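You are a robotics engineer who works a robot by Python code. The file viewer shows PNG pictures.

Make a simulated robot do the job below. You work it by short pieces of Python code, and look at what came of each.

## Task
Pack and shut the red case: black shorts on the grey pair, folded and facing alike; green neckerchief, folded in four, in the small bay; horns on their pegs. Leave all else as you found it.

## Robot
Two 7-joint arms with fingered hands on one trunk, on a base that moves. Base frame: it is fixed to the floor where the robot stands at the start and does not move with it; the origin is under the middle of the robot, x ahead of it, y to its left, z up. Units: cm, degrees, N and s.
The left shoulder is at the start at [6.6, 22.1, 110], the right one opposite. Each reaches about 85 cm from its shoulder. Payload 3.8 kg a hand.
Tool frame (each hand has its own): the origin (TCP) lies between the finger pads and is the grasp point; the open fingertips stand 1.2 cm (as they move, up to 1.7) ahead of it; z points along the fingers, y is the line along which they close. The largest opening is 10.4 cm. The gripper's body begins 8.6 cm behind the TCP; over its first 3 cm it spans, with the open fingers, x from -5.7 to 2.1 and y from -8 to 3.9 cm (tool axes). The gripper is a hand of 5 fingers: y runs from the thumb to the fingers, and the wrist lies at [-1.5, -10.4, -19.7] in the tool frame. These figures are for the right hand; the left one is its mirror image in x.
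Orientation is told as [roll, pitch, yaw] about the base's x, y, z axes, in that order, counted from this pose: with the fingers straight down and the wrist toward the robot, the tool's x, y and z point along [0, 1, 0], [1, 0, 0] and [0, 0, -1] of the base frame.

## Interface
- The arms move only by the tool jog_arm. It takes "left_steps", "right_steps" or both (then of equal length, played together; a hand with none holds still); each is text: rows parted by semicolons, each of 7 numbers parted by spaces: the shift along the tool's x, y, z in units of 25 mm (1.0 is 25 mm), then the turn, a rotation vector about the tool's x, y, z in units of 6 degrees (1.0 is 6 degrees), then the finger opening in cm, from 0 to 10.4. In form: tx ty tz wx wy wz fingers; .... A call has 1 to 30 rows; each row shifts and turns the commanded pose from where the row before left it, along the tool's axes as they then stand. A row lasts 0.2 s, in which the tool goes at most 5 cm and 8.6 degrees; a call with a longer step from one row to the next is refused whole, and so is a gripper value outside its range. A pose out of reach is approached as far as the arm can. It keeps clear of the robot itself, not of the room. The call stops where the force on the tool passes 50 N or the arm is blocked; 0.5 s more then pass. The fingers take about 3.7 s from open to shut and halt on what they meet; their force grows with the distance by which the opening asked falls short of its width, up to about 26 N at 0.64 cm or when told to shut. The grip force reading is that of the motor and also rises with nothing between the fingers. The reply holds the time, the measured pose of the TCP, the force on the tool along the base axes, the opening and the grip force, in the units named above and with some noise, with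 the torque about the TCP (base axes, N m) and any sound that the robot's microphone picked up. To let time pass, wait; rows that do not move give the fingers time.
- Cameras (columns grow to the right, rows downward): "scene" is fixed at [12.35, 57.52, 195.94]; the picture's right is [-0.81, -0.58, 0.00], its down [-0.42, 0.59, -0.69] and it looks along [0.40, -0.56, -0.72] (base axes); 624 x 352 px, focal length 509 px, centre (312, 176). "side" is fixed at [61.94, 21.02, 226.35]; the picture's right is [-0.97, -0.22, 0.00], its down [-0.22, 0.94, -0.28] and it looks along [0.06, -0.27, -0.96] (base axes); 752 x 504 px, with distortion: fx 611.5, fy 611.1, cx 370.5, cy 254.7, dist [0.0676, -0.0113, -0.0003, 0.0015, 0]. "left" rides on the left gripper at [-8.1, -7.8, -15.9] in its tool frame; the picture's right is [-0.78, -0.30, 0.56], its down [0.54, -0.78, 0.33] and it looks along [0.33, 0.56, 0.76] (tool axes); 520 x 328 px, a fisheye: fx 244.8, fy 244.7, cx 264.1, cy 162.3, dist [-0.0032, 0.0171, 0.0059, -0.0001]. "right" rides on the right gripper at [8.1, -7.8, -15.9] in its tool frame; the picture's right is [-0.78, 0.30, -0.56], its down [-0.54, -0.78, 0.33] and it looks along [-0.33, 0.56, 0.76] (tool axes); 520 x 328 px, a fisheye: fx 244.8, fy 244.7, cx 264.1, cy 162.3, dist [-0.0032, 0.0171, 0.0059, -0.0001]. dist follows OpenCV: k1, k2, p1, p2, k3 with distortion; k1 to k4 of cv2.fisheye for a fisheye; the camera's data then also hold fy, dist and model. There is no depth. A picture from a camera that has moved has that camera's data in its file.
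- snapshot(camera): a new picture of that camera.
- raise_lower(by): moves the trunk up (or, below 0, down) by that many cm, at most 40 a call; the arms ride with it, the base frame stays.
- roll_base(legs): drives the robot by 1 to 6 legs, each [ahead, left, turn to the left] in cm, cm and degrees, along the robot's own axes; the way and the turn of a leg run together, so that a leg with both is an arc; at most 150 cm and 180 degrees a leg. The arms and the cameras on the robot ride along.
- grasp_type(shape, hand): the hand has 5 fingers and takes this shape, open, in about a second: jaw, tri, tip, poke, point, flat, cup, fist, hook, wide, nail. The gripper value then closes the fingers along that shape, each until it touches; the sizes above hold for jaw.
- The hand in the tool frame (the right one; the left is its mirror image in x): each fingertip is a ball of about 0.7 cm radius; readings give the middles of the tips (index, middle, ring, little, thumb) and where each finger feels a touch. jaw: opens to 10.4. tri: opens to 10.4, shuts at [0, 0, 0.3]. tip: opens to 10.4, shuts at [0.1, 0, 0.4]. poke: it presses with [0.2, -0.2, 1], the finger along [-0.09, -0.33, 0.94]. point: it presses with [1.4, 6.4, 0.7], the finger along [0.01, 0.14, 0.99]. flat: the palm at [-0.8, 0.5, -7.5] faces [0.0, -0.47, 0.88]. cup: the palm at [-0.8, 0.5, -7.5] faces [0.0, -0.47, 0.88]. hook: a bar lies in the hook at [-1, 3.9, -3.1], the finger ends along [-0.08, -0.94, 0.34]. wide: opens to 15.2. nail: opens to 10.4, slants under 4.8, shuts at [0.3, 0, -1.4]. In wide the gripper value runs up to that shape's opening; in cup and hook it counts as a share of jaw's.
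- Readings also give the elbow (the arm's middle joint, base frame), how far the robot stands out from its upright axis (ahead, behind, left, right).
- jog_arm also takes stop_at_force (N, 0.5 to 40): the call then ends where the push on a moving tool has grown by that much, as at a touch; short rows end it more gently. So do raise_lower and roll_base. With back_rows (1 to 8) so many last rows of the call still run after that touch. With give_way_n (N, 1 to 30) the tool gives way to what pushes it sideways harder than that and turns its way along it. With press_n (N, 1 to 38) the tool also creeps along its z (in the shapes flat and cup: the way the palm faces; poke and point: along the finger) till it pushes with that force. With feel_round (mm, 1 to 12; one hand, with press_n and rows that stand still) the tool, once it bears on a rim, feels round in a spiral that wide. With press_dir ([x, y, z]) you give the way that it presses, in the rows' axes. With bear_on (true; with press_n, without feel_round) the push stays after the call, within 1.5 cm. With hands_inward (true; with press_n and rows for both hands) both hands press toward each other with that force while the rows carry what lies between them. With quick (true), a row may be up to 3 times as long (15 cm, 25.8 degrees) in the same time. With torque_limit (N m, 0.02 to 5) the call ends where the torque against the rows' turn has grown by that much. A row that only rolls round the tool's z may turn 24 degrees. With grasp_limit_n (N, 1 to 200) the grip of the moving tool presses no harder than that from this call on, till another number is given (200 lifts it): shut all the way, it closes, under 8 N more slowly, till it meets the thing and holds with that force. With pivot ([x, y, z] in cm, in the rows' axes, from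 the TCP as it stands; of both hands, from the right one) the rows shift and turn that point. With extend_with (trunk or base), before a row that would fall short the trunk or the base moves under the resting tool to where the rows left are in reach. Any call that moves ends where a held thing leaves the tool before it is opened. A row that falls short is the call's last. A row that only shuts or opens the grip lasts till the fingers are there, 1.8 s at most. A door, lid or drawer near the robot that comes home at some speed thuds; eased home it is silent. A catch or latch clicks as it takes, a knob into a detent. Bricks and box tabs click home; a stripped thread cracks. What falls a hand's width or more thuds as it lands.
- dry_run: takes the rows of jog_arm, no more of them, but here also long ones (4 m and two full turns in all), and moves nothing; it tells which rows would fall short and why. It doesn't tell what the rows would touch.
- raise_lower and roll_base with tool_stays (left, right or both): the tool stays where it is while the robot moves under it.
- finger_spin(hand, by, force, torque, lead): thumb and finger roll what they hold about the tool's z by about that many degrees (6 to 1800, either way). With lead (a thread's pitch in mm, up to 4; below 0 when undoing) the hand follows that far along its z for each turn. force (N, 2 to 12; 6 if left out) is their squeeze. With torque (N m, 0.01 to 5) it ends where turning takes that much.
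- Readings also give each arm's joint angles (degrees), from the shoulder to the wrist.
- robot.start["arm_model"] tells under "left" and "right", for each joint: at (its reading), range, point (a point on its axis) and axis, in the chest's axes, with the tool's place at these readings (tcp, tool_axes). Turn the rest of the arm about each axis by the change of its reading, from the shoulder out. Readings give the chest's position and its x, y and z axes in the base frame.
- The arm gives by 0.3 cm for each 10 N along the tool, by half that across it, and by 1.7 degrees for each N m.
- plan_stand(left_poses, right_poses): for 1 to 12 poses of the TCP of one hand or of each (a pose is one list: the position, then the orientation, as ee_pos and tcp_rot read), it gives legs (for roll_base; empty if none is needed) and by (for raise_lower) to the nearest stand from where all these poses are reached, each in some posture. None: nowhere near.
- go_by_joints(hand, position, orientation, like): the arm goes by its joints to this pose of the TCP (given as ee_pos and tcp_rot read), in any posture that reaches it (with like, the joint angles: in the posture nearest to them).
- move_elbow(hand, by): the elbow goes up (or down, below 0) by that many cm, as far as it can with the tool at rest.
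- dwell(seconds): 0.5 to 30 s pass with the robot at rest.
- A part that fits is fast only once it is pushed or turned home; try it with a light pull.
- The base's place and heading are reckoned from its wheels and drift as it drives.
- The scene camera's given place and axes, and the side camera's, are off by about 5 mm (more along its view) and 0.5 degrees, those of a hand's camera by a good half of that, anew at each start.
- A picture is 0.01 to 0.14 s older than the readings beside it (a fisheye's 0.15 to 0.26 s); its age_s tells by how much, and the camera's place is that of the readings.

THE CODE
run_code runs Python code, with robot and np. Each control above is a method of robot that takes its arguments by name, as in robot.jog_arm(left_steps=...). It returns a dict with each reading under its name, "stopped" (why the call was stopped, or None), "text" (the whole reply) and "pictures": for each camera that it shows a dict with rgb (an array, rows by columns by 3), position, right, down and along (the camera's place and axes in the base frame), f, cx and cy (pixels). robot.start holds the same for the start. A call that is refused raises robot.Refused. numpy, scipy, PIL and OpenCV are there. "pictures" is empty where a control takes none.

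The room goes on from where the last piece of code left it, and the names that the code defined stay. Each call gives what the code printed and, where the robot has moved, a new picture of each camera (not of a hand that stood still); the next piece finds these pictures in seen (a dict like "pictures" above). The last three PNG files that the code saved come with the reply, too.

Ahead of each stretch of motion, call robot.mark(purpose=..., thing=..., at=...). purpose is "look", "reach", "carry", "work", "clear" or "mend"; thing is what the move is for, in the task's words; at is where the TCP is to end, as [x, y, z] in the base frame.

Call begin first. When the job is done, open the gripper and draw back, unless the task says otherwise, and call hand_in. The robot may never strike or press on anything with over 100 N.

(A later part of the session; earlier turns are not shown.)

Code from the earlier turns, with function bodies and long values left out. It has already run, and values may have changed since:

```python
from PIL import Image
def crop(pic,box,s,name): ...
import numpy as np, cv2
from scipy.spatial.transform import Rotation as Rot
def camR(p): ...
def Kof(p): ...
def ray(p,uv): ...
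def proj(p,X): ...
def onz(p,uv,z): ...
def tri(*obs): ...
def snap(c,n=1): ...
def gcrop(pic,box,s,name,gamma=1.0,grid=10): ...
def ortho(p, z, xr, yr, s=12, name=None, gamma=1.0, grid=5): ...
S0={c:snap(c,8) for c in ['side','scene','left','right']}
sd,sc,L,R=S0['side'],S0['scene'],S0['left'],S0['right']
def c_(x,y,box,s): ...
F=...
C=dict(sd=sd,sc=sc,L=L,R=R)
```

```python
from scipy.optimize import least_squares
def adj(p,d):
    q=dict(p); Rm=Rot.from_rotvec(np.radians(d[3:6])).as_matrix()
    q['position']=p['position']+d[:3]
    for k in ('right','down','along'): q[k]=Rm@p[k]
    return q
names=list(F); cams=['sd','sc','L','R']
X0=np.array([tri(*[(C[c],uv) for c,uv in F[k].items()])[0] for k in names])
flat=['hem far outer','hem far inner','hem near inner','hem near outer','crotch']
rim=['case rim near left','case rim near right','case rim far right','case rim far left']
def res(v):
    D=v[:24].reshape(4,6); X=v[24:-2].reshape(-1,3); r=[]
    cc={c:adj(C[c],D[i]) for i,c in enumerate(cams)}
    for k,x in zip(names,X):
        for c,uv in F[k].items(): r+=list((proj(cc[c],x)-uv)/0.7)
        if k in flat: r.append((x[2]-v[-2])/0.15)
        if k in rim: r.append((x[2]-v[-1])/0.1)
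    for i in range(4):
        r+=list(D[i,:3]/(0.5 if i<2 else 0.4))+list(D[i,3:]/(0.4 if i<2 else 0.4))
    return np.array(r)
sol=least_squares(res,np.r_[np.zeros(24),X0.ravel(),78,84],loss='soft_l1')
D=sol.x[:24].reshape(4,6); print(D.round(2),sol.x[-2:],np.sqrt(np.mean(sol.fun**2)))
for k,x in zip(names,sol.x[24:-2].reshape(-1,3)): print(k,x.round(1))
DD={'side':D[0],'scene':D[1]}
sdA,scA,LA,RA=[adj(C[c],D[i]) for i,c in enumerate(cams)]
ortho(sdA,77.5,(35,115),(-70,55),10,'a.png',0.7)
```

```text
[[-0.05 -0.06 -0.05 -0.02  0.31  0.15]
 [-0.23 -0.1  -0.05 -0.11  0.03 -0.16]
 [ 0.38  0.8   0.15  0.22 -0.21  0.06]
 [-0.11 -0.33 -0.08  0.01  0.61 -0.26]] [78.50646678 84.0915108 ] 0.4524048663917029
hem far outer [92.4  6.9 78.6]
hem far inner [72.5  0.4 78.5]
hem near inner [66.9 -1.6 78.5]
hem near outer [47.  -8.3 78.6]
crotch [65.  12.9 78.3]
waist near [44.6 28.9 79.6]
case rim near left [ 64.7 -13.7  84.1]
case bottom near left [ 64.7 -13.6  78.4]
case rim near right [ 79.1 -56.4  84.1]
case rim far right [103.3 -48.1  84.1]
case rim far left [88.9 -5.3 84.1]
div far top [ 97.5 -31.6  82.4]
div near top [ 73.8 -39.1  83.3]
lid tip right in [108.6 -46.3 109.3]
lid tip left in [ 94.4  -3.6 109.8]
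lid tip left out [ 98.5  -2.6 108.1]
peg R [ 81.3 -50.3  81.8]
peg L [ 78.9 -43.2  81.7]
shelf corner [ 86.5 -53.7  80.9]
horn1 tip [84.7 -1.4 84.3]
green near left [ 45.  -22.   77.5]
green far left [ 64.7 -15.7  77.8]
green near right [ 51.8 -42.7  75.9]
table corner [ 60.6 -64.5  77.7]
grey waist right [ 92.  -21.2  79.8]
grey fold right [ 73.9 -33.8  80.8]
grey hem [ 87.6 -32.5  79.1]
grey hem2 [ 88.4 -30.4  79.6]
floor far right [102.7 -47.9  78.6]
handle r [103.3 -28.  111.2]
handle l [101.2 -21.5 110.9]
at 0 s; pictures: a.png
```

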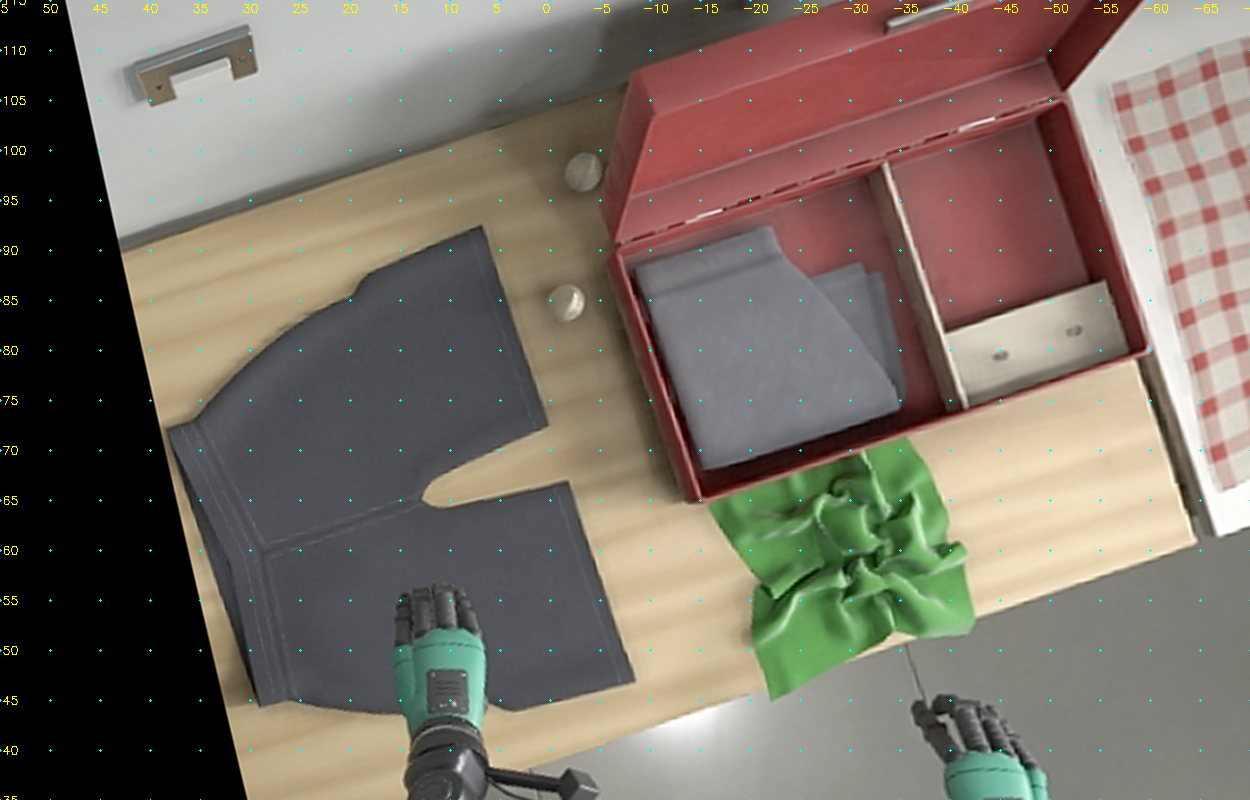

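```python
TH=np.radians(18.5); RT=Rot.from_euler('z',TH).as_matrix()
def B(u,v=None,z=None):
    a=np.array(u if v is None else [u,v,z],float); return a@RT.T
def T(x): return np.array(x,float)@RT
def tcam(p):
    q=dict(p)
    for k in ('position','right','down','along'): q[k]=T(p[k])
    return q
def fix(c,n=4):
    p=snap(c,n); return tcam(adj(p,DD[c]) if c in DD else p)
sdT,scT,LT,RT_=[tcam(p) for p in (sdA,scA,LA,RA)]
for k,x in zip(names,sol.x[24:-2].reshape(-1,3)): print(k,T(x).round(1))
ortho(sdT,78.3,(30,102),(-88,22),12,'a.png',0.7)
a=ortho(sdT,80.3,(54,86),(-64,-30),20,None,1); b=ortho(scT,80.3,(54,86),(-64,-30),20,None,1)
im=np.hstack([a,b]).astype(float); im=np.clip((im-40)*2.4,0,255).astype(np.uint8); Image.fromarray(im).save('b.png')
gcrop(S0['side'],(440,80,752,504),2.6,'c.png',0.7,20)
```

```text
hem far outer [ 89.8 -22.8  78.6]
hem far inner [ 68.8 -22.7  78.5]
hem near inner [ 62.9 -22.7  78.5]
hem near outer [ 42.  -22.8  78.6]
crotch [65.7 -8.4 78.3]
waist near [51.5 13.3 79.6]
case rim near left [ 57.  -33.6  84.1]
case bottom near left [ 57.1 -33.4  78.4]
case rim near right [ 57.1 -78.6  84.1]
case rim far right [ 82.7 -78.4  84.1]
case rim far left [ 82.7 -33.3  84.1]
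div far top [ 82.5 -60.9  82.4]
div near top [ 57.6 -60.5  83.3]
lid tip right in [ 88.3 -78.4 109.3]
lid tip left in [ 88.4 -33.3 109.8]
lid tip left out [ 92.6 -33.7 108.1]
peg R [ 61.2 -73.5  81.8]
peg L [ 61.2 -66.   81.7]
shelf corner [ 65.  -78.3  80.9]
horn1 tip [ 79.9 -28.2  84.3]
green near left [ 35.6 -35.2  77.5]
green far left [ 56.4 -35.4  77.8]
green near right [ 35.6 -56.9  75.9]
table corner [ 37.  -80.4  77.7]
grey waist right [ 80.5 -49.3  79.8]
grey fold right [ 59.3 -55.5  80.8]
grey hem [ 72.8 -58.6  79.1]
grey hem2 [ 74.2 -56.9  79.6]
floor far right [ 82.2 -78.   78.6]
handle r [ 89.  -59.4 111.2]
handle l [ 89.1 -52.5 110.9]
at 0 s; pictures: a.png, b.png, c.png
```

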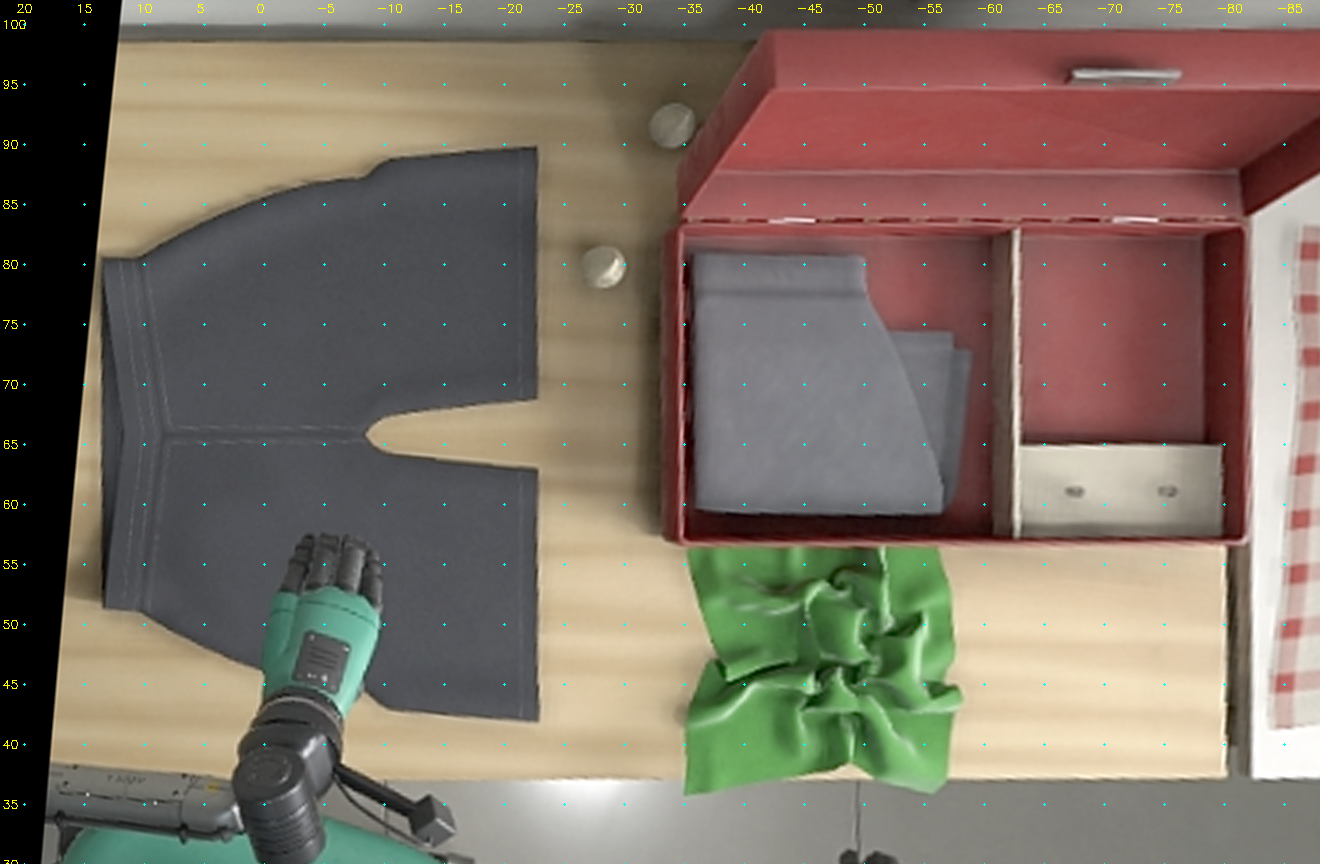

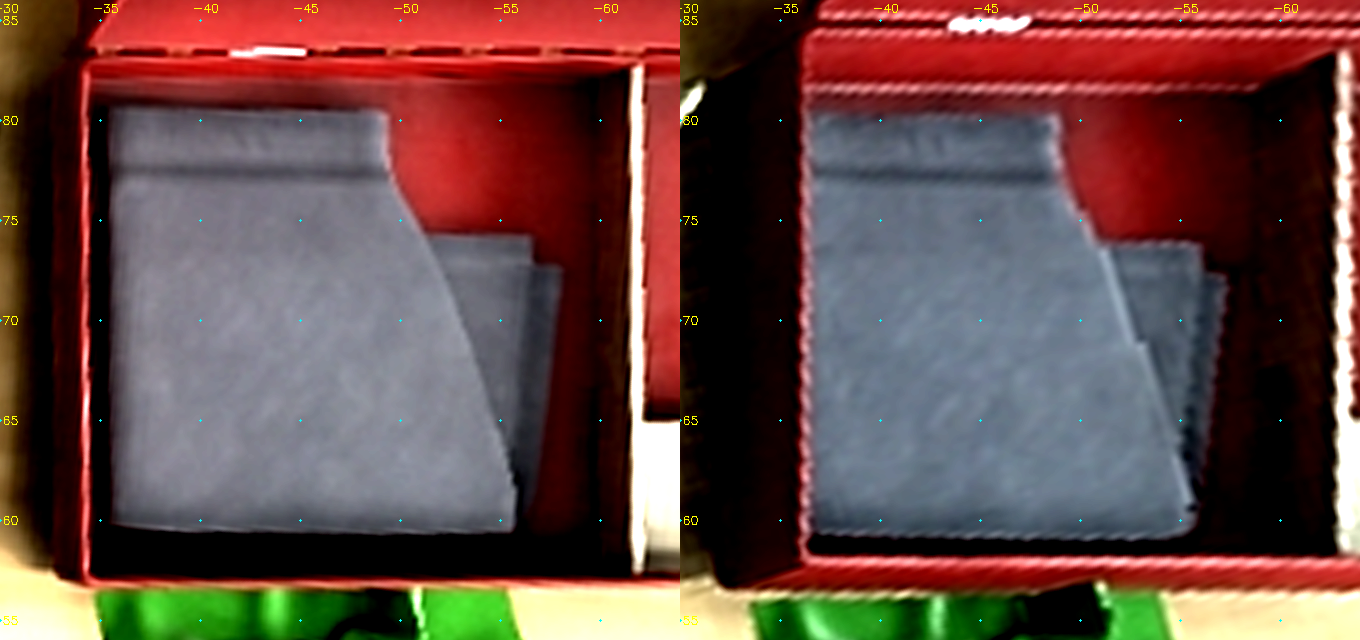

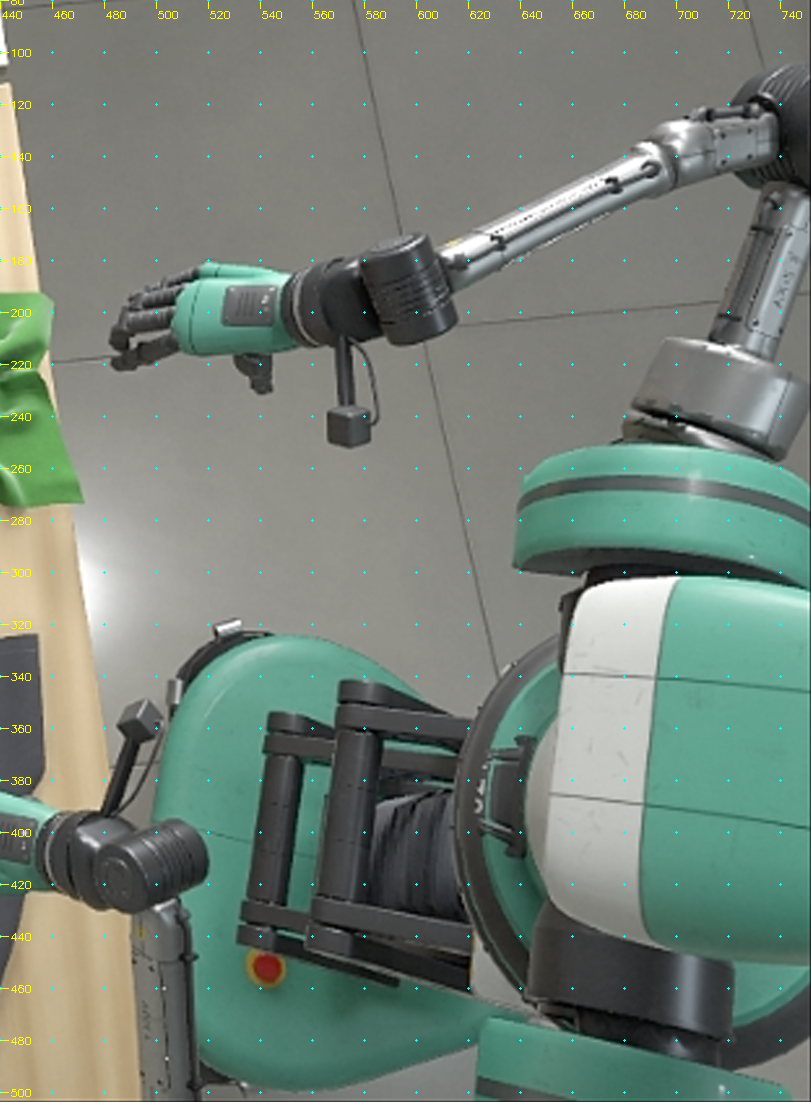

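```python
for nm,uv,zs in [('base front',(498,400),(15,25,35)),('link1',(542,400),(40,50,60,70)),('link2',(566,400),(50,60,70,80)),('ring',(615,400),(80,90,100)),('chest',(640,400),(100,110,120)),('base right',(550,324),(15,25)),('base left',(545,498),(15,25))]:
    print(nm,[onz(sdA,uv,z).round(0).tolist() for z in zs])
AM=robot.start['arm_model']
R0=np.array([[0,1,0],[1,0,0],[0,0,-1.]]).T
def Rrpy(r): return Rot.from_euler('xyz',r,degrees=True).as_matrix()@R0
def rpyR(Rm): return Rot.from_matrix(Rm@R0.T).as_euler('xyz',degrees=True)
def rodr(a,t):
    K=np.array([[0,-a[2],a[1]],[a[2],0,-a[0]],[-a[1],a[0],0]]); return np.eye(3)+np.sin(t)*K+(1-np.cos(t))*K@K
def fk(h,q,full=False):
    m=AM[h]; Rm=np.eye(3); t=np.zeros(3); pts=[]; axs=[]
    for i in range(7):
        a=np.array(m['axis'][i]); a=a/np.linalg.norm(a); p=np.array(m['point'][i])
        pts.append(Rm@p+t); axs.append(Rm@a)
        Ri=rodr(a,np.radians(q[i]-m['at'][i])); t=t+Rm@(p-Ri@p); Rm=Rm@Ri
    P=Rm@np.array(m['tcp'])+t; O=Rm@np.array(m['tool_axes']).T
    return (P,O,np.array(pts),np.array(axs)) if full else (P,O)
st=robot.start
CP=np.array(st['chest position']); CA=np.array(st['chest axes']).T
for h in ('left','right'):
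    P_,O_=fk(h,st[h+'_joint angles']); print(CP+CA@P_,rpyR(CA@O_))
print(np.array(S0['right']['position']), np.array(st['right_ee_pos'])+Rrpy(st['right_tcp_rot'])@[8.1,-7.8,-15.9])
print(np.array(S0['left']['position']), np.array(st['left_ee_pos'])+Rrpy(st['left_tcp_rot'])@[-8.1,-7.8,-15.9])
def tp(u,v,z,r=0,p=0,y=0): return [round(float(a),2) for a in B(u,v,z)]+[r,p,y+18.5]
print(robot.plan_stand(left_poses=[tp(52,11,78.5),tp(80,11,79.5),tp(66,11,93)],right_poses=[tp(43,-20,78.5),tp(88,-20,79.5),tp(66,-20,102)]))
print(robot.plan_stand(left_poses=[tp(69,-8,78.5,y=90)],right_poses=[tp(85,-8,78.5,y=90)]))
print(robot.dry_run(right_steps="0 1 0 0 0 0 10.4; 0 1 0 0 0 0 10.4"))
```

```text
base front [[22.0, 1.0, 15.0], [24.0, 2.0, 25.0], [25.0, 3.0, 35.0]]
link1 [[14.0, 0.0, 40.0], [16.0, 1.0, 50.0], [19.0, 3.0, 60.0], [22.0, 4.0, 70.0]]
link2 [[10.0, -0.0, 50.0], [13.0, 1.0, 60.0], [16.0, 2.0, 70.0], [19.0, 3.0, 80.0]]
ring [[8.0, 1.0, 80.0], [12.0, 2.0, 90.0], [15.0, 4.0, 100.0]]
chest [[11.0, 2.0, 100.0], [15.0, 4.0, 110.0], [19.0, 5.0, 120.0]]
base right [[8.0, -28.0, 15.0], [11.0, -26.0, 25.0]]
base left [[2.0, 27.0, 15.0], [5.0, 27.0, 25.0]]
[49.96355346 10.54463398 92.22021506] [-0.07877208  0.45493721  0.18236446]
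[ 40.85793734 -28.38607672 101.95229352] [ 0.26839942 -0.61041081  0.08198418]
[ 32.82 -20.35 117.86] [ 32.90727108 -20.3594186  117.73950394]
[ 42.35   2.31 108.19] [ 42.36739611   2.42107096 108.15157396]
{'stopped': None, 'text': 'legs: None\nby: None', 'legs': None, 'by': None, 'pictures': {}}
{'stopped': None, 'text': 'legs: [[22.5, -7.5, 0.0], [0.0, 0.0, 30.0]]\nby: -10.0', 'legs': [[22.5, -7.5, 0.0], [0.0, 0.0, 30.0]], 'by': -10.0, 'pictures': {}}
{'stopped': None, 'text': 'every row is in reach\nright fingertips at the last pose, as now bent (base frame): [[51.6, -27.8, 101.7], [51.7, -29.5, 101.6], [51.7, -31.2, 102.0], [51.5, -32.7, 103.9], [39.9, -28.4, 101.7]]', 'every row is in reach': '', 'right fingertips at the last pose, as now bent (base frame)': [[51.6, -27.8, 101.7], [51.7, -29.5, 101.6], [51.7, -31.2, 102.0], [51.5, -32.7, 103.9], [39.9, -28.4, 101.7]], 'pictures': {}}
at 0 s; pictures: scene, side
```

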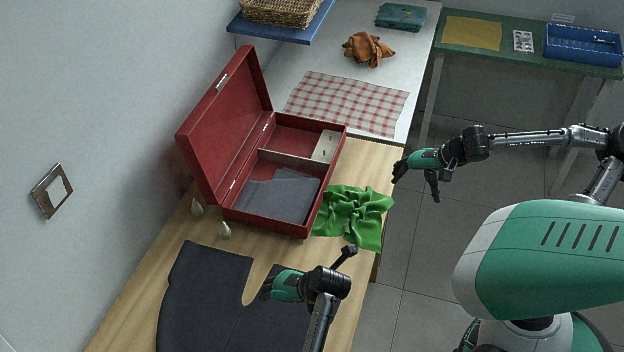

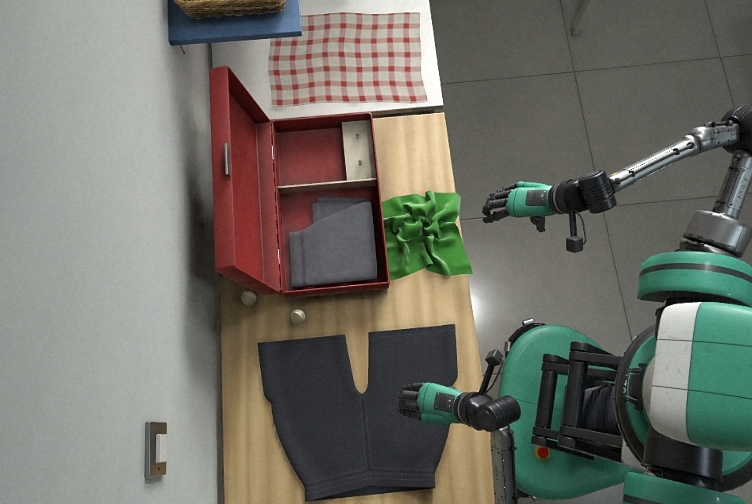

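```python
def Rz(a): return Rot.from_euler('z',a,degrees=True).as_matrix()
def ori(yaw=0,tilt=0,side=0):
    # table frame; tilt>0: fingers point forward (along tool y heading); side>0: fingers lean to the left
    return Rz(yaw)@Rot.from_euler('y',-tilt,degrees=True).as_matrix()@Rot.from_euler('x',side,degrees=True).as_matrix()@R0
def chest(bu,bv,bh,cp=None,ca=None):
    cp=CP if cp is None else cp; ca=CA if ca is None else ca
    return np.array([bu,bv,0])+Rz(bh)@cp, Rz(bh)@ca
def ik(h,Pt,Ot,ch,q0,it=60,stay=0.0):
    cp,ca=ch; Pc=ca.T@(np.array(Pt)-cp); Oc=ca.T@Ot
    rg=np.array(AM[h]['range']); q=np.array(q0,float); mid=rg.mean(1); half=(rg[:,1]-rg[:,0])/2
    for k in range(it):
        P_,O_,pts,axs=fk(h,q,True)
        e=np.r_[Pc-P_,20*Rot.from_matrix(Oc@O_.T).as_rotvec()]
        J=np.vstack([np.cross(axs,P_-pts).T,20*axs.T])
        Ji=J.T@np.linalg.inv(J@J.T+1.0*np.eye(6))
        x=(q-mid)/half; g=-(x**7)*0.15*(k<it-8)
        dq=Ji@e+(np.eye(7)-Ji@J)@g
        n=np.abs(dq).max()
        if n>0.3: dq*=0.3/n
        q=np.clip(q+np.degrees(dq),rg[:,0]+1,rg[:,1]-1)
    P_,O_,pts,axs=fk(h,q,True)
    err=np.linalg.norm(Pc-P_)+20*np.linalg.norm(Rot.from_matrix(Oc@O_.T).as_rotvec())
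    return q,err,(cp+ca@pts[3]),(cp+ca@pts[5])
QL=np.array(st['left_joint angles']); QR=np.array(st['right_joint angles'])
def test(h,poses,base,q0=None):
    q=(QL if h=='left' else QR) if q0 is None else q0
    for Pt,a in poses:
        q,e,el,wr=ik(h,Pt,ori(*a),chest(*base),q)
        print(h[0],Pt,a,'err %.1f'%e,q.round(0),'elb',el.round(0),'wr',wr.round(0))
    return q
for bu in (10,14):
    print('base',bu)
    test('right',[((44,-20,78.5),(0,0)),((44,-20,78.5),(0,-15)),((44,-20,78.5),(30,0)),((66,-20,101),(0,0)),((88,-20,79.5),(0,0)),((88,-20,79.5),(0,15)),((85,-8,78.5),(90,0))],(bu,-4,0))
    test('left',[((53,11,78.5),(0,0)),((66,11,93),(0,0)),((80,11,79.5),(0,0)),((69,-8,78.5),(45,0)),((69,-8,78.5),(90,0))],(bu,-4,0))
```

```text
base 10
r (44, -20, 78.5) (0, 0) err 10.6 [ 10.  63. -36. 143.  12. -85.  67.] elb [ 19. -51.  95.] wr [ 37. -24.  95.]
r (44, -20, 78.5) (0, -15) err 1.2 [ 35.  62. -48. 143.  38. -90.  67.] elb [ 25. -51.  97.] wr [ 40. -22. 100.]
r (44, -20, 78.5) (30, 0) err 7.8 [ 27.  84. -48. 143.  33. -52.  47.] elb [ 20. -55. 105.] wr [ 38. -29.  97.]
r (66, -20, 101) (0, 0) err 0.0 [ 95.  49. -65. 110.  62. -90.  54.] elb [ 38. -47. 109.] wr [ 56. -21. 121.]
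r (88, -20, 79.5) (0, 0) err 0.0 [ 88.   5. -70.  19.  58. -47.  18.] elb [ 45. -26. 104.] wr [ 78. -21.  99.]
r (88, -20, 79.5) (0, 15) err 0.0 [ 80.  23. -75.  53.  35. -41.  47.] elb [ 43. -35. 101.] wr [ 73. -21.  96.]
r (85, -8, 78.5) (90, 0) err 9.6 [ 85.   5. -67.  24. 100. -70. -80.] elb [ 45. -26. 103.] wr [ 77. -19.  98.]
l (53, 11, 78.5) (0, 0) err 0.0 [ 52.  61. -65. 136.  26. -80.  72.] elb [28. 42. 98.] wr [43. 12. 98.]
l (66, 11, 93) (0, 0) err 0.0 [ 84.  50. -66. 112.  52. -84.  57.] elb [ 37.  39. 105.] wr [ 56.  12. 113.]
l (80, 11, 79.5) (0, 0) err 0.0 [ 79.  29. -72.  69.  45. -61.  44.] elb [ 42.  30. 101.] wr [70. 12. 99.]
l (69, -8, 78.5) (45, 0) err 0.0 [ 85.  -2. -88.  63.  40. -98. 110.] elb [ 45.  14. 102.] wr [ 61. -14.  98.]
l (69, -8, 78.5) (90, 0) err 11.5 [  88.  -22.  -85.   10.   48. -105.  129.] elb [ 42.   4. 104.] wr [ 70. -11.  98.]
base 14
r (44, -20, 78.5) (0, 0) err 21.4 [ 18.  80. -50. 143.   9. -81.  82.] elb [ 23. -54. 103.] wr [ 39. -27.  92.]
r (44, -20, 78.5) (0, -15) err 9.3 [ 35.  70. -53. 143.  36. -88.  73.] elb [ 27. -53.  99.] wr [ 43. -24.  98.]
r (44, -20, 78.5) (30, 0) err 19.0 [ 29.  96. -55. 143.  24. -46.  58.] elb [ 22. -55. 111.] wr [ 40. -33.  95.]
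r (66, -20, 101) (0, 0) err 0.0 [ 96.  54. -66. 119.  64. -91.  59.] elb [ 40. -48. 110.] wr [ 56. -21. 121.]
r (88, -20, 79.5) (0, 0) err 0.0 [ 84.  23. -75.  53.  52. -55.  36.] elb [ 48. -35. 102.] wr [ 78. -21.  99.]
r (88, -20, 79.5) (0, 15) err 0.0 [ 77.  31. -75.  70.  30. -47.  55.] elb [ 45. -39. 100.] wr [ 73. -21.  96.]
r (85, -8, 78.5) (90, 0) err 5.4 [ 87.   3. -71.  20. 104. -72. -82.] elb [ 49. -25. 104.] wr [ 81. -19.  98.]
l (53, 11, 78.5) (0, 0) err 0.0 [ 49.  64. -66. 143.  22. -81.  76.] elb [31. 43. 99.] wr [43. 12. 98.]
l (66, 11, 93) (0, 0) err 0.0 [ 84.  54. -66. 122.  53. -86.  62.] elb [ 39.  40. 105.] wr [ 56.  12. 113.]
l (80, 11, 79.5) (0, 0) err 0.0 [ 77.  36. -73.  83.  43. -64.  51.] elb [ 44.  33. 101.] wr [70. 12. 99.]
l (69, -8, 78.5) (45, 0) err 0.0 [  89.    2.  -95.   75.   47. -100.  119.] elb [ 49.  16. 104.] wr [ 61. -14.  98.]
l (69, -8, 78.5) (90, 0) err 0.0 [  93.  -18. -103.   37.   73. -108.  145.] elb [ 47.   6. 105.] wr [ 67. -18.  98.]
at 0 s; pictures: none, as the robot has not moved
```

```python
gcrop(S0['right'],(0,140,320,328),4,'a.png',0.55,20)
gcrop(S0['scene'],(380,180,624,352),5,'b.png',0.6,20)
gcrop(S0['left'],(0,0,520,328),2.5,'c.png',0.8,20)
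```

```text
at 0 s; pictures: a.png, b.png, c.png
```

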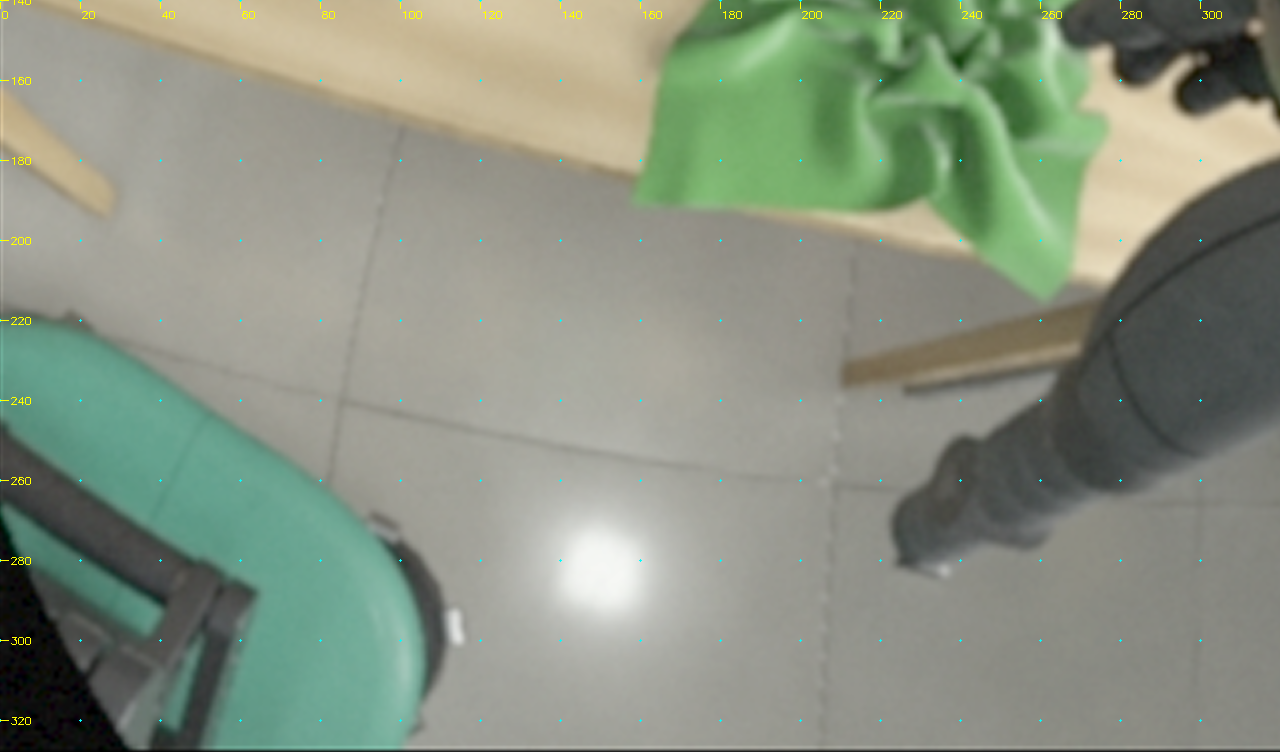

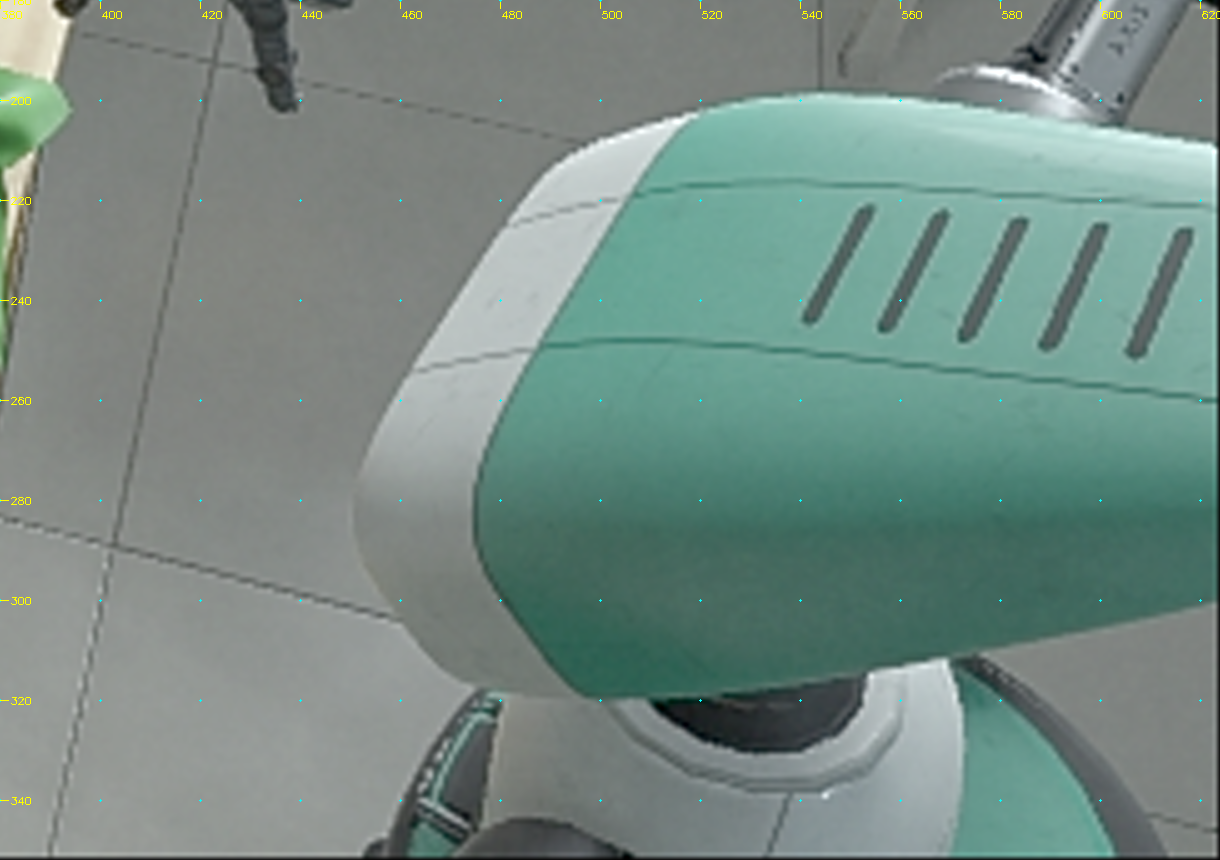

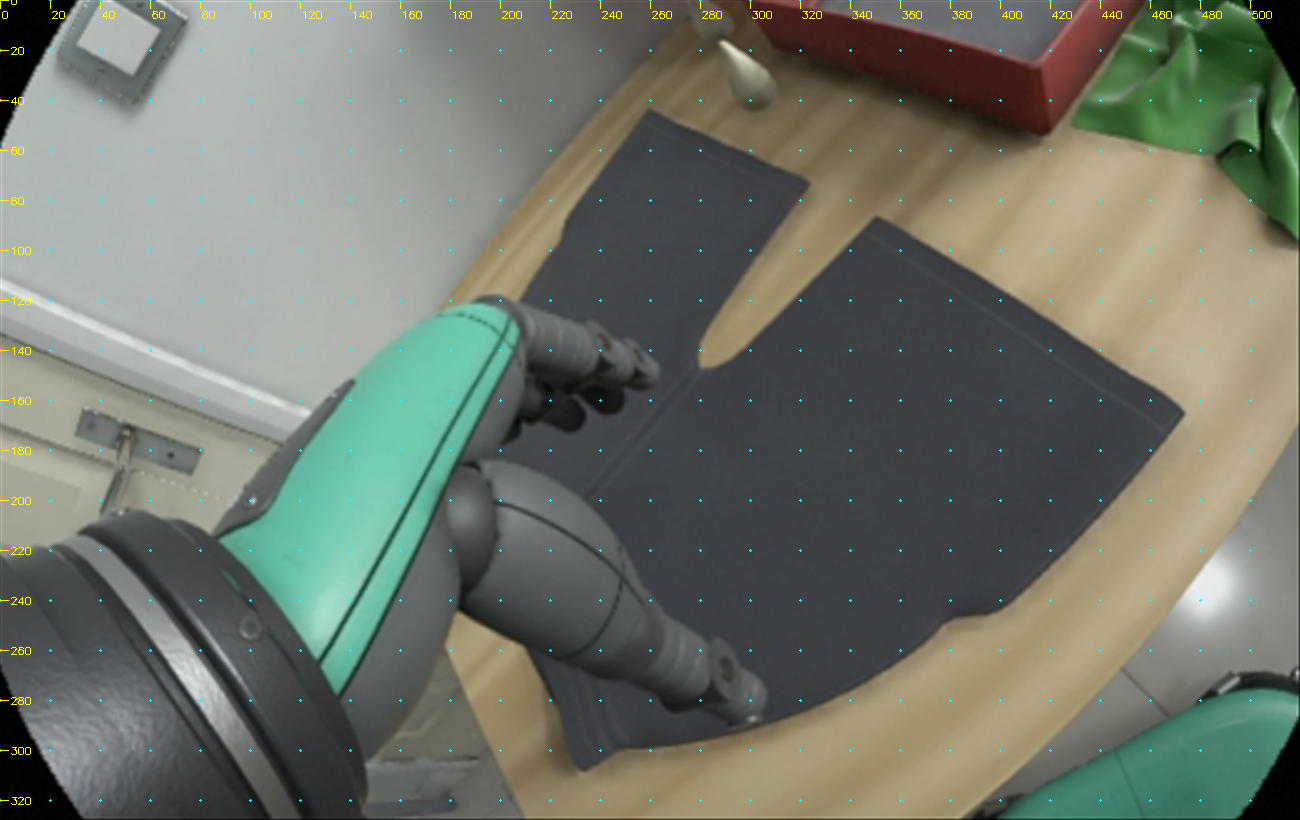

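```python
print('link1',tri((sdA,(543,354)),(RA,(63,289))))
print('wheel',tri((sdA,(528,321)),(RA,(113,297))))
print('switch',tri((sdT,(160,447)),(scT,(57,191)),(LT,(47,17))))
print('legs',onz(RT_,(26,192),0),onz(RT_,(211,233),0),onz(scT,(372,281),0))
print('table left edge',onz(LT,(182,260),77.8),onz(LT,(209,327),77.8))
print('shelf',tri((sdT,(302,33)),(scT,(309.5,41))),tri((sdT,(169,42)),(scT,(227,27))))
for nm,(uv1,uv2) in {'horn1':((297.7,316),(224.5,234.5)),'horn2':((248.2,297.7),(197,211))}.items():
    print(nm,onz(sdT,uv1,78.8),onz(scT,uv2,78.3))
print(tri((scT,(193.6,196.6)),(sdT,(244,293))))
gcrop(S0['side'],(232,282,315,332),14,'a.png',0.8,5)
gcrop(S0['scene'],(180,188,240,246),16,'b.png',0.8,5)
gcrop(S0['left'],(265,0,325,52),16,'c.png',0.8,5)
```

```text
link1 (array([ 16.42, -12.1 ,  45.32]), [0.4, 0.4])
wheel (array([ 16.64, -26.74,  19.05]), [0.21, 0.21])
switch (array([ 99.66,  -0.65, 118.86]), [0.11, 0.37, 0.46])
legs [39.92526508 17.72359507  0.        ] [ 41.0100791  -75.18753047   0.        ] [ 3.99673234e+01 -7.57160152e+01  2.84217094e-14]
table left edge [66.43392368 20.46224449 77.8       ] [52.25171506 21.74600421 77.8       ]
shelf (array([ 71.73, -84.6 , 110.19]), [0.06, 0.06]) (array([100.28, -84.94, 110.01]), [0.3, 0.3])
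horn1 [ 79.6956299  -28.16352536  78.8       ] [ 79.95964003 -28.00014536  78.3       ]
horn2 [ 91.47890454 -33.84034556  78.8       ] [ 91.46463556 -33.7259875   78.3       ]
(array([ 91.33, -33.64,  84.96]), [0.0, 0.0])
at 0 s; pictures: a.png, b.png, c.png
```

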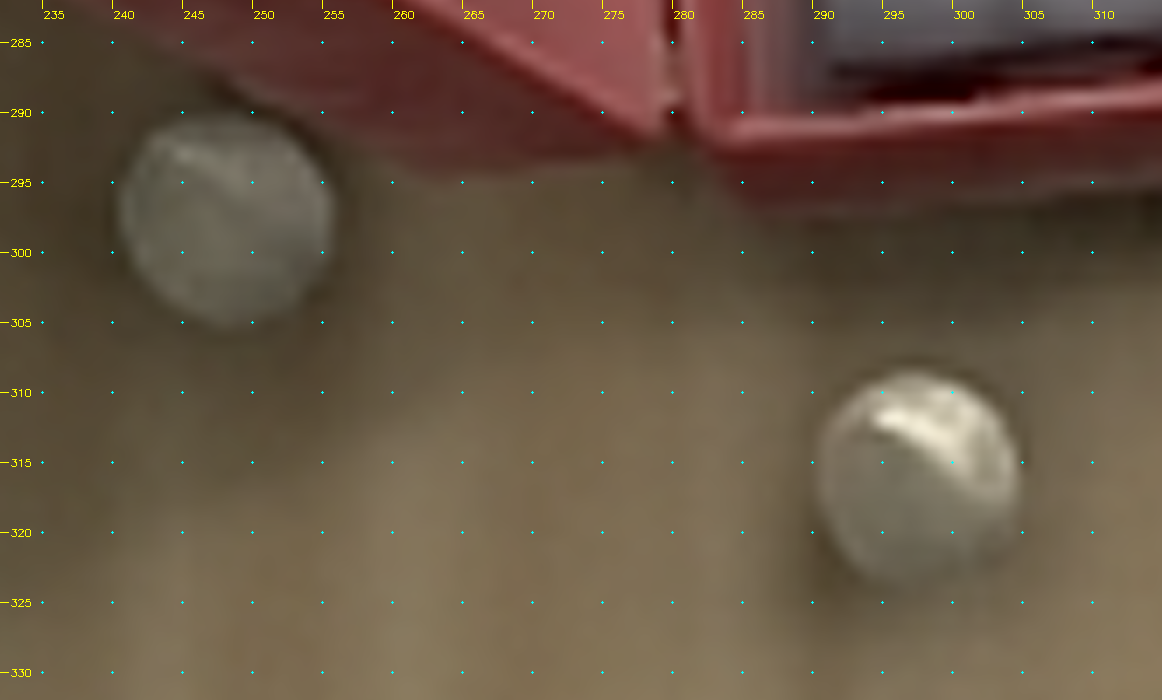

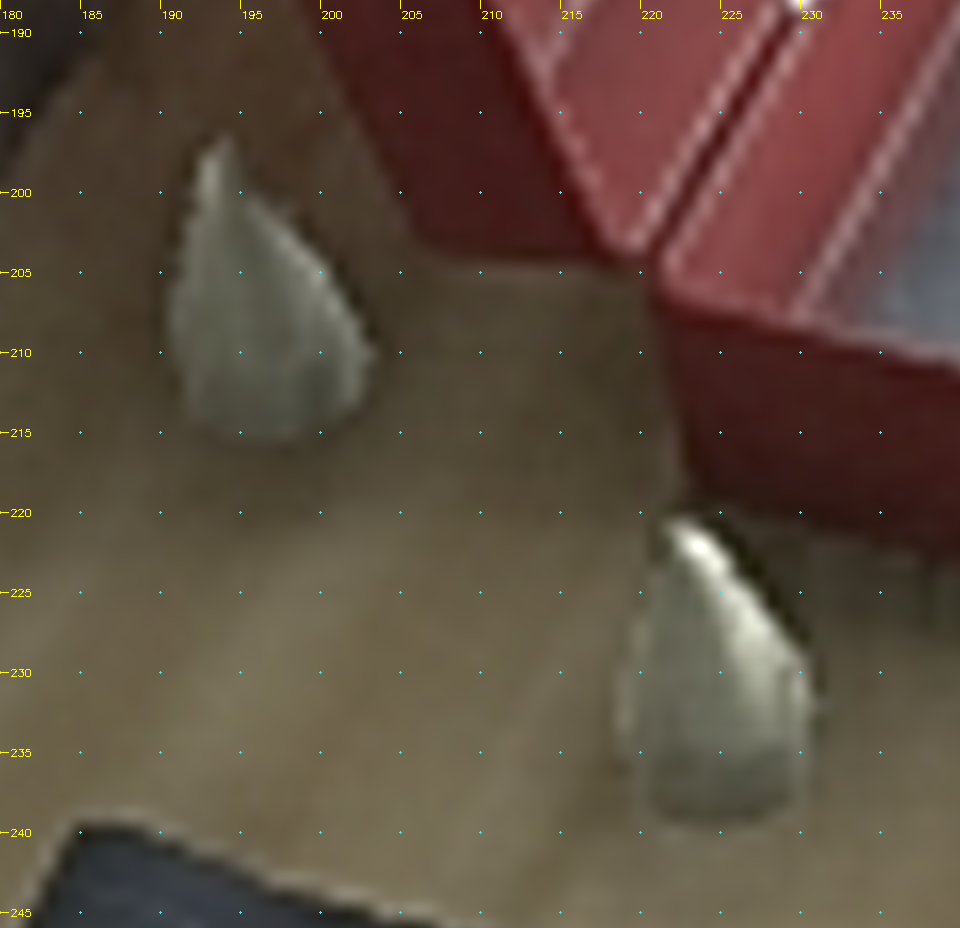

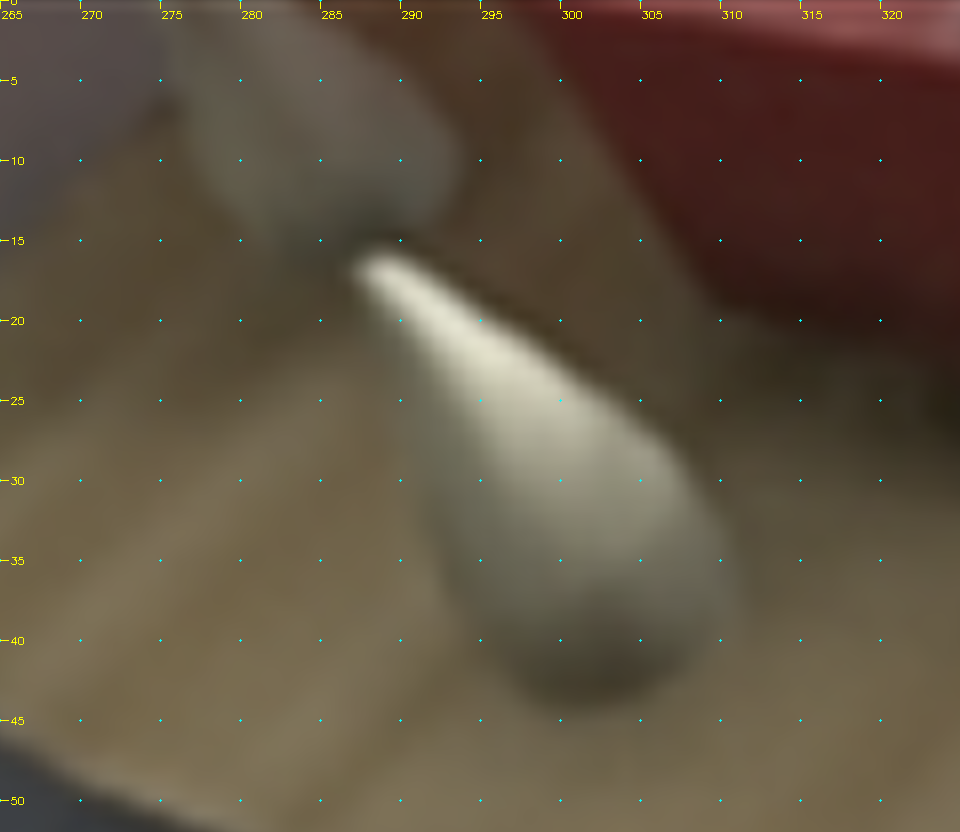

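```python
from scipy.interpolate import PchipInterpolator
ST=dict(robot.start); LOG=[]
OFF={'left':np.zeros(3),'right':np.zeros(3)}; OFFH=[0.0]   # true = told + OFF (table frame)
def upd(r):
    for k,v in r.items():
        if k not in('pictures',): ST[k]=v
    LOG.append({k:v for k,v in r.items() if k!='pictures'})
    return r
def Rt(h): return Rz(OFFH[0])@RT.T@Rrpy(ST[h+'_tcp_rot'])
def pose(h):
    y,p,r=Rot.from_matrix(Rt(h)@R0.T).as_euler('ZYX',degrees=True)
    return np.r_[T(ST[h+'_ee_pos'])+OFF[h],y,-p,r]
def basep():
    b=ST['robot x, y, heading']; t=T([b[0],b[1],0]); return np.array([t[0],t[1],b[2]-18.5])
def chestnow(): return T(ST['chest position']), RT.T@np.array(ST['chest axes']).T
GR={'left':10.4,'right':10.4}
def sample(W,v=3.5,w=6.5,ease=True,n=None):
    # W: {hand: [[u,v,z,yaw,tilt,side,grip],...]} from the present pose on
    A={h:np.array([np.r_[pose(h),GR[h]]]+[list(x) for x in W[h]],float) for h in W}
    m=len(next(iter(A.values()))); dt=np.zeros(m-1)
    for h,a in A.items():
        for i in range(m-1):
            ang=np.degrees(Rot.from_matrix(ori(*a[i,3:6]).T@ori(*a[i+1,3:6])).magnitude())
            dt[i]=max(dt[i],np.linalg.norm(a[i+1,:3]-a[i,:3])/v,ang/w,0.05)
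    t=np.r_[0,np.cumsum(dt)]; f={h:PchipInterpolator(t,a) for h,a in A.items()}
    N=n or max(1,int(np.ceil(t[-1]+(1.5 if ease and t[-1]>1.5 else 0))))
    while True:
        sp=np.ones(N)
        if ease and N>=4: sp[0]=0.45; sp[-1]=0.35; sp[-2]=0.75; sp[1]=0.85
        s=np.r_[0,np.cumsum(sp)]/sp.sum()*t[-1]
        S={h:f[h](s) for h in A}; ok=True
        for a in S.values():
            for i in range(N):
                if np.linalg.norm(a[i+1,:3]-a[i,:3])>4.85 or np.degrees(Rot.from_matrix(ori(*a[i,3:6]).T@ori(*a[i+1,3:6])).magnitude())>8.4: ok=False
        if ok: return S
        N+=1
def torows(a):
    out=[]
    for i in range(len(a)-1):
        Ra=ori(*a[i,3:6]); Rb=ori(*a[i+1,3:6])
        t=Ra.T@(a[i+1,:3]-a[i,:3])/2.5; w=np.degrees(Rot.from_matrix(Ra.T@Rb).as_rotvec())/6
        out.append(' '.join('%.4f'%x for x in np.r_[t,w])+' %.2f'%np.clip(a[i+1,6],0,15.2))
    return out
def show(hs=('left','right')):
    print('t',ST.get('time_s'),'stopped',ST.get('stopped'),'base',basep().round(1))
    for h in hs:
        print(' ',h,pose(h).round(2).tolist(),'w',ST[h+'_grip_width'],'gf',ST[h+'_gripper_force'],'F',T(ST[h+'_wrist_force']).round(1).tolist(),'q',np.round(ST[h+'_joint angles']).tolist())
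def extra(r):
    known=('time_s','left_','right_','trunk travel','robot x','stands out','chest ')
    for l in r['text'].split('\n'):
        if not l.startswith(known) or 'touch' in l or 'feel' in l: print('   |',l)
def go(left=None,right=None,v=3.5,w=6.5,ease=True,n=None,dry=False,**kw):
    W={h:x for h,x in(('left',left),('right',right)) if x is not None}
    S=sample(W,v,w,ease,n); rows={h:torows(a) for h,a in S.items()}; N=len(next(iter(rows.values())))
    if dry:
        if N>30:
            S=sample(W,v*N/24,w*N/24,ease,None); rows={h:torows(a)[:30] for h,a in S.items()}
        r=robot.dry_run(**{h+'_steps':';'.join(x) for h,x in rows.items()}); print(N,'rows:',r['text']); return S
    k=int(np.ceil(N/30)); m=int(np.ceil(N/k))
    for i in range(0,N,m):
        r=upd(robot.jog_arm(**{h+'_steps':';'.join(x[i:i+m]) for h,x in rows.items()},**kw)); extra(r)
        for h in S: GR[h]=float(S[h][min(i+m,N),6])
        if r['stopped']: break
    show(tuple(W)); return r
def mark(p,thing,at): robot.mark(purpose=p,thing=thing,at=[round(float(x),1) for x in B(np.array(at[:3],float))])
def errs(h,poses,base,q0):
    q=q0; o=[]
    for p in poses:
        q,e,el,wr=ik(h,p[:3],ori(*p[3:6]),chest(*base),q); o.append('%.1f(e%d,w%d)'%(e,q[3],q[5]))
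    return ' '.join(o)
for bv in (-5,-12,-18):
  for bu in (4,7,10):
    print((bu,bv),'R',errs('right',[(44,-20,78.8,0,0,0),(44,-20,78.8,0,-10,0),(87.5,-20,80,0,0,0),(87.5,-20,80,0,10,0),(87.5,-20,80,0,20,0)],(bu,bv,0),QR),'L',errs('left',[(53,11,78.8,0,0,0),(79,11,80,0,0,0)],(bu,bv,0),QL))
for base in [(16,-20,20),(18,-22,30),(18,-28,35),(18,-18,25),(20,-24,40)]:
    print(base,'R',errs('right',[(85,-8,79,y,t,s) for y,t,s in[(60,0,0),(75,0,0),(90,0,0),(90,0,10)]],base,QR),'L',errs('left',[(69,-8,79,y,t,s) for y,t,s in[(45,0,0),(60,0,0),(75,0,0),(90,0,0),(90,0,-10)]],base,QL))
```

```text
(4, -5) R 0.0(e141,w-61) 0.0(e135,w-54) 43.7(e33,w-35) 38.4(e43,w-25) 35.7(e50,w-22) L 0.0(e124,w-75) 0.0(e47,w-57)
(7, -5) R 4.5(e143,w-64) 0.0(e141,w-57) 36.1(e42,w-35) 30.2(e52,w-27) 26.8(e60,w-26) L 0.0(e130,w-77) 0.0(e62,w-61)
(10, -5) R 10.2(e143,w-87) 4.2(e143,w-91) 0.0(e27,w-53) 0.0(e49,w-49) 0.0(e59,w-43) L 0.0(e136,w-78) 0.0(e73,w-64)
(4, -12) R 0.0(e136,w-69) 0.0(e131,w-62) 45.2(e42,w-38) 41.4(e50,w-32) 39.2(e56,w-31) L 0.0(e124,w-66) 0.0(e48,w-56)
(7, -12) R 0.0(e141,w-73) 0.0(e136,w-65) 39.6(e48,w-39) 35.9(e56,w-34) 33.9(e63,w-34) L 0.0(e130,w-65) 0.0(e62,w-60)
(10, -12) R 3.4(e143,w-78) 0.0(e141,w-68) 34.0(e55,w-40) 30.6(e63,w-36) 28.8(e69,w-37) L 0.0(e136,w-64) 0.0(e74,w-62)
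(4, -18) R 9.0(e130,w-77) 6.9(e125,w-71) 50.3(e46,w-41) 47.2(e53,w-37) 45.5(e59,w-38) L 0.0(e122,w-56) 0.0(e45,w-55)
(7, -18) R 9.9(e135,w-81) 7.1(e130,w-73) 45.2(e51,w-42) 42.3(e59,w-39) 40.8(e65,w-41) L 0.0(e128,w-53) 0.0(e60,w-58)
(10, -18) R 11.5(e140,w-85) 7.8(e135,w-77) 40.3(e57,w-44) 37.6(e64,w-42) 36.4(e70,w-44) L 0.0(e134,w-51) 0.0(e72,w-60)
(16, -20, 20) R 13.6(e64,w-27) 17.4(e56,w-36) 22.6(e48,w-48) 20.6(e47,w-58) L 0.0(e83,w-97) 0.0(e74,w-97) 0.0(e64,w-98) 0.0(e52,w-102) 0.0(e66,w-101)
(18, -22, 30) R 0.0(e78,w-21) 1.7(e71,w-29) 5.6(e61,w-41) 12.7(e48,w-55) L 0.0(e79,w-94) 0.0(e71,w-96) 0.0(e61,w-99) 1.5(e47,w-104) 0.0(e62,w-102)
(18, -28, 35) R 0.0(e76,w-21) 2.1(e69,w-28) 6.4(e59,w-39) 13.8(e46,w-53) L 0.0(e78,w-90) 0.0(e70,w-94) 0.0(e60,w-97) 0.0(e47,w-101) 0.0(e62,w-99)
(18, -18, 25) R 0.0(e77,w-22) 2.9(e69,w-31) 7.1(e59,w-43) 15.2(e47,w-57) L 0.0(e81,w-97) 0.0(e72,w-97) 0.0(e62,w-100) 0.6(e49,w-105) 0.0(e63,w-103)
(20, -24, 40) R 0.0(e92,w-16) 0.0(e86,w-23) 0.0(e78,w-34) 2.2(e66,w-46) L 0.0(e76,w-91) 0.0(e68,w-95) 2.0(e57,w-100) 11.0(e46,w-105) 1.6(e59,w-103)
at 0 s; pictures: none, as the robot has not moved
```

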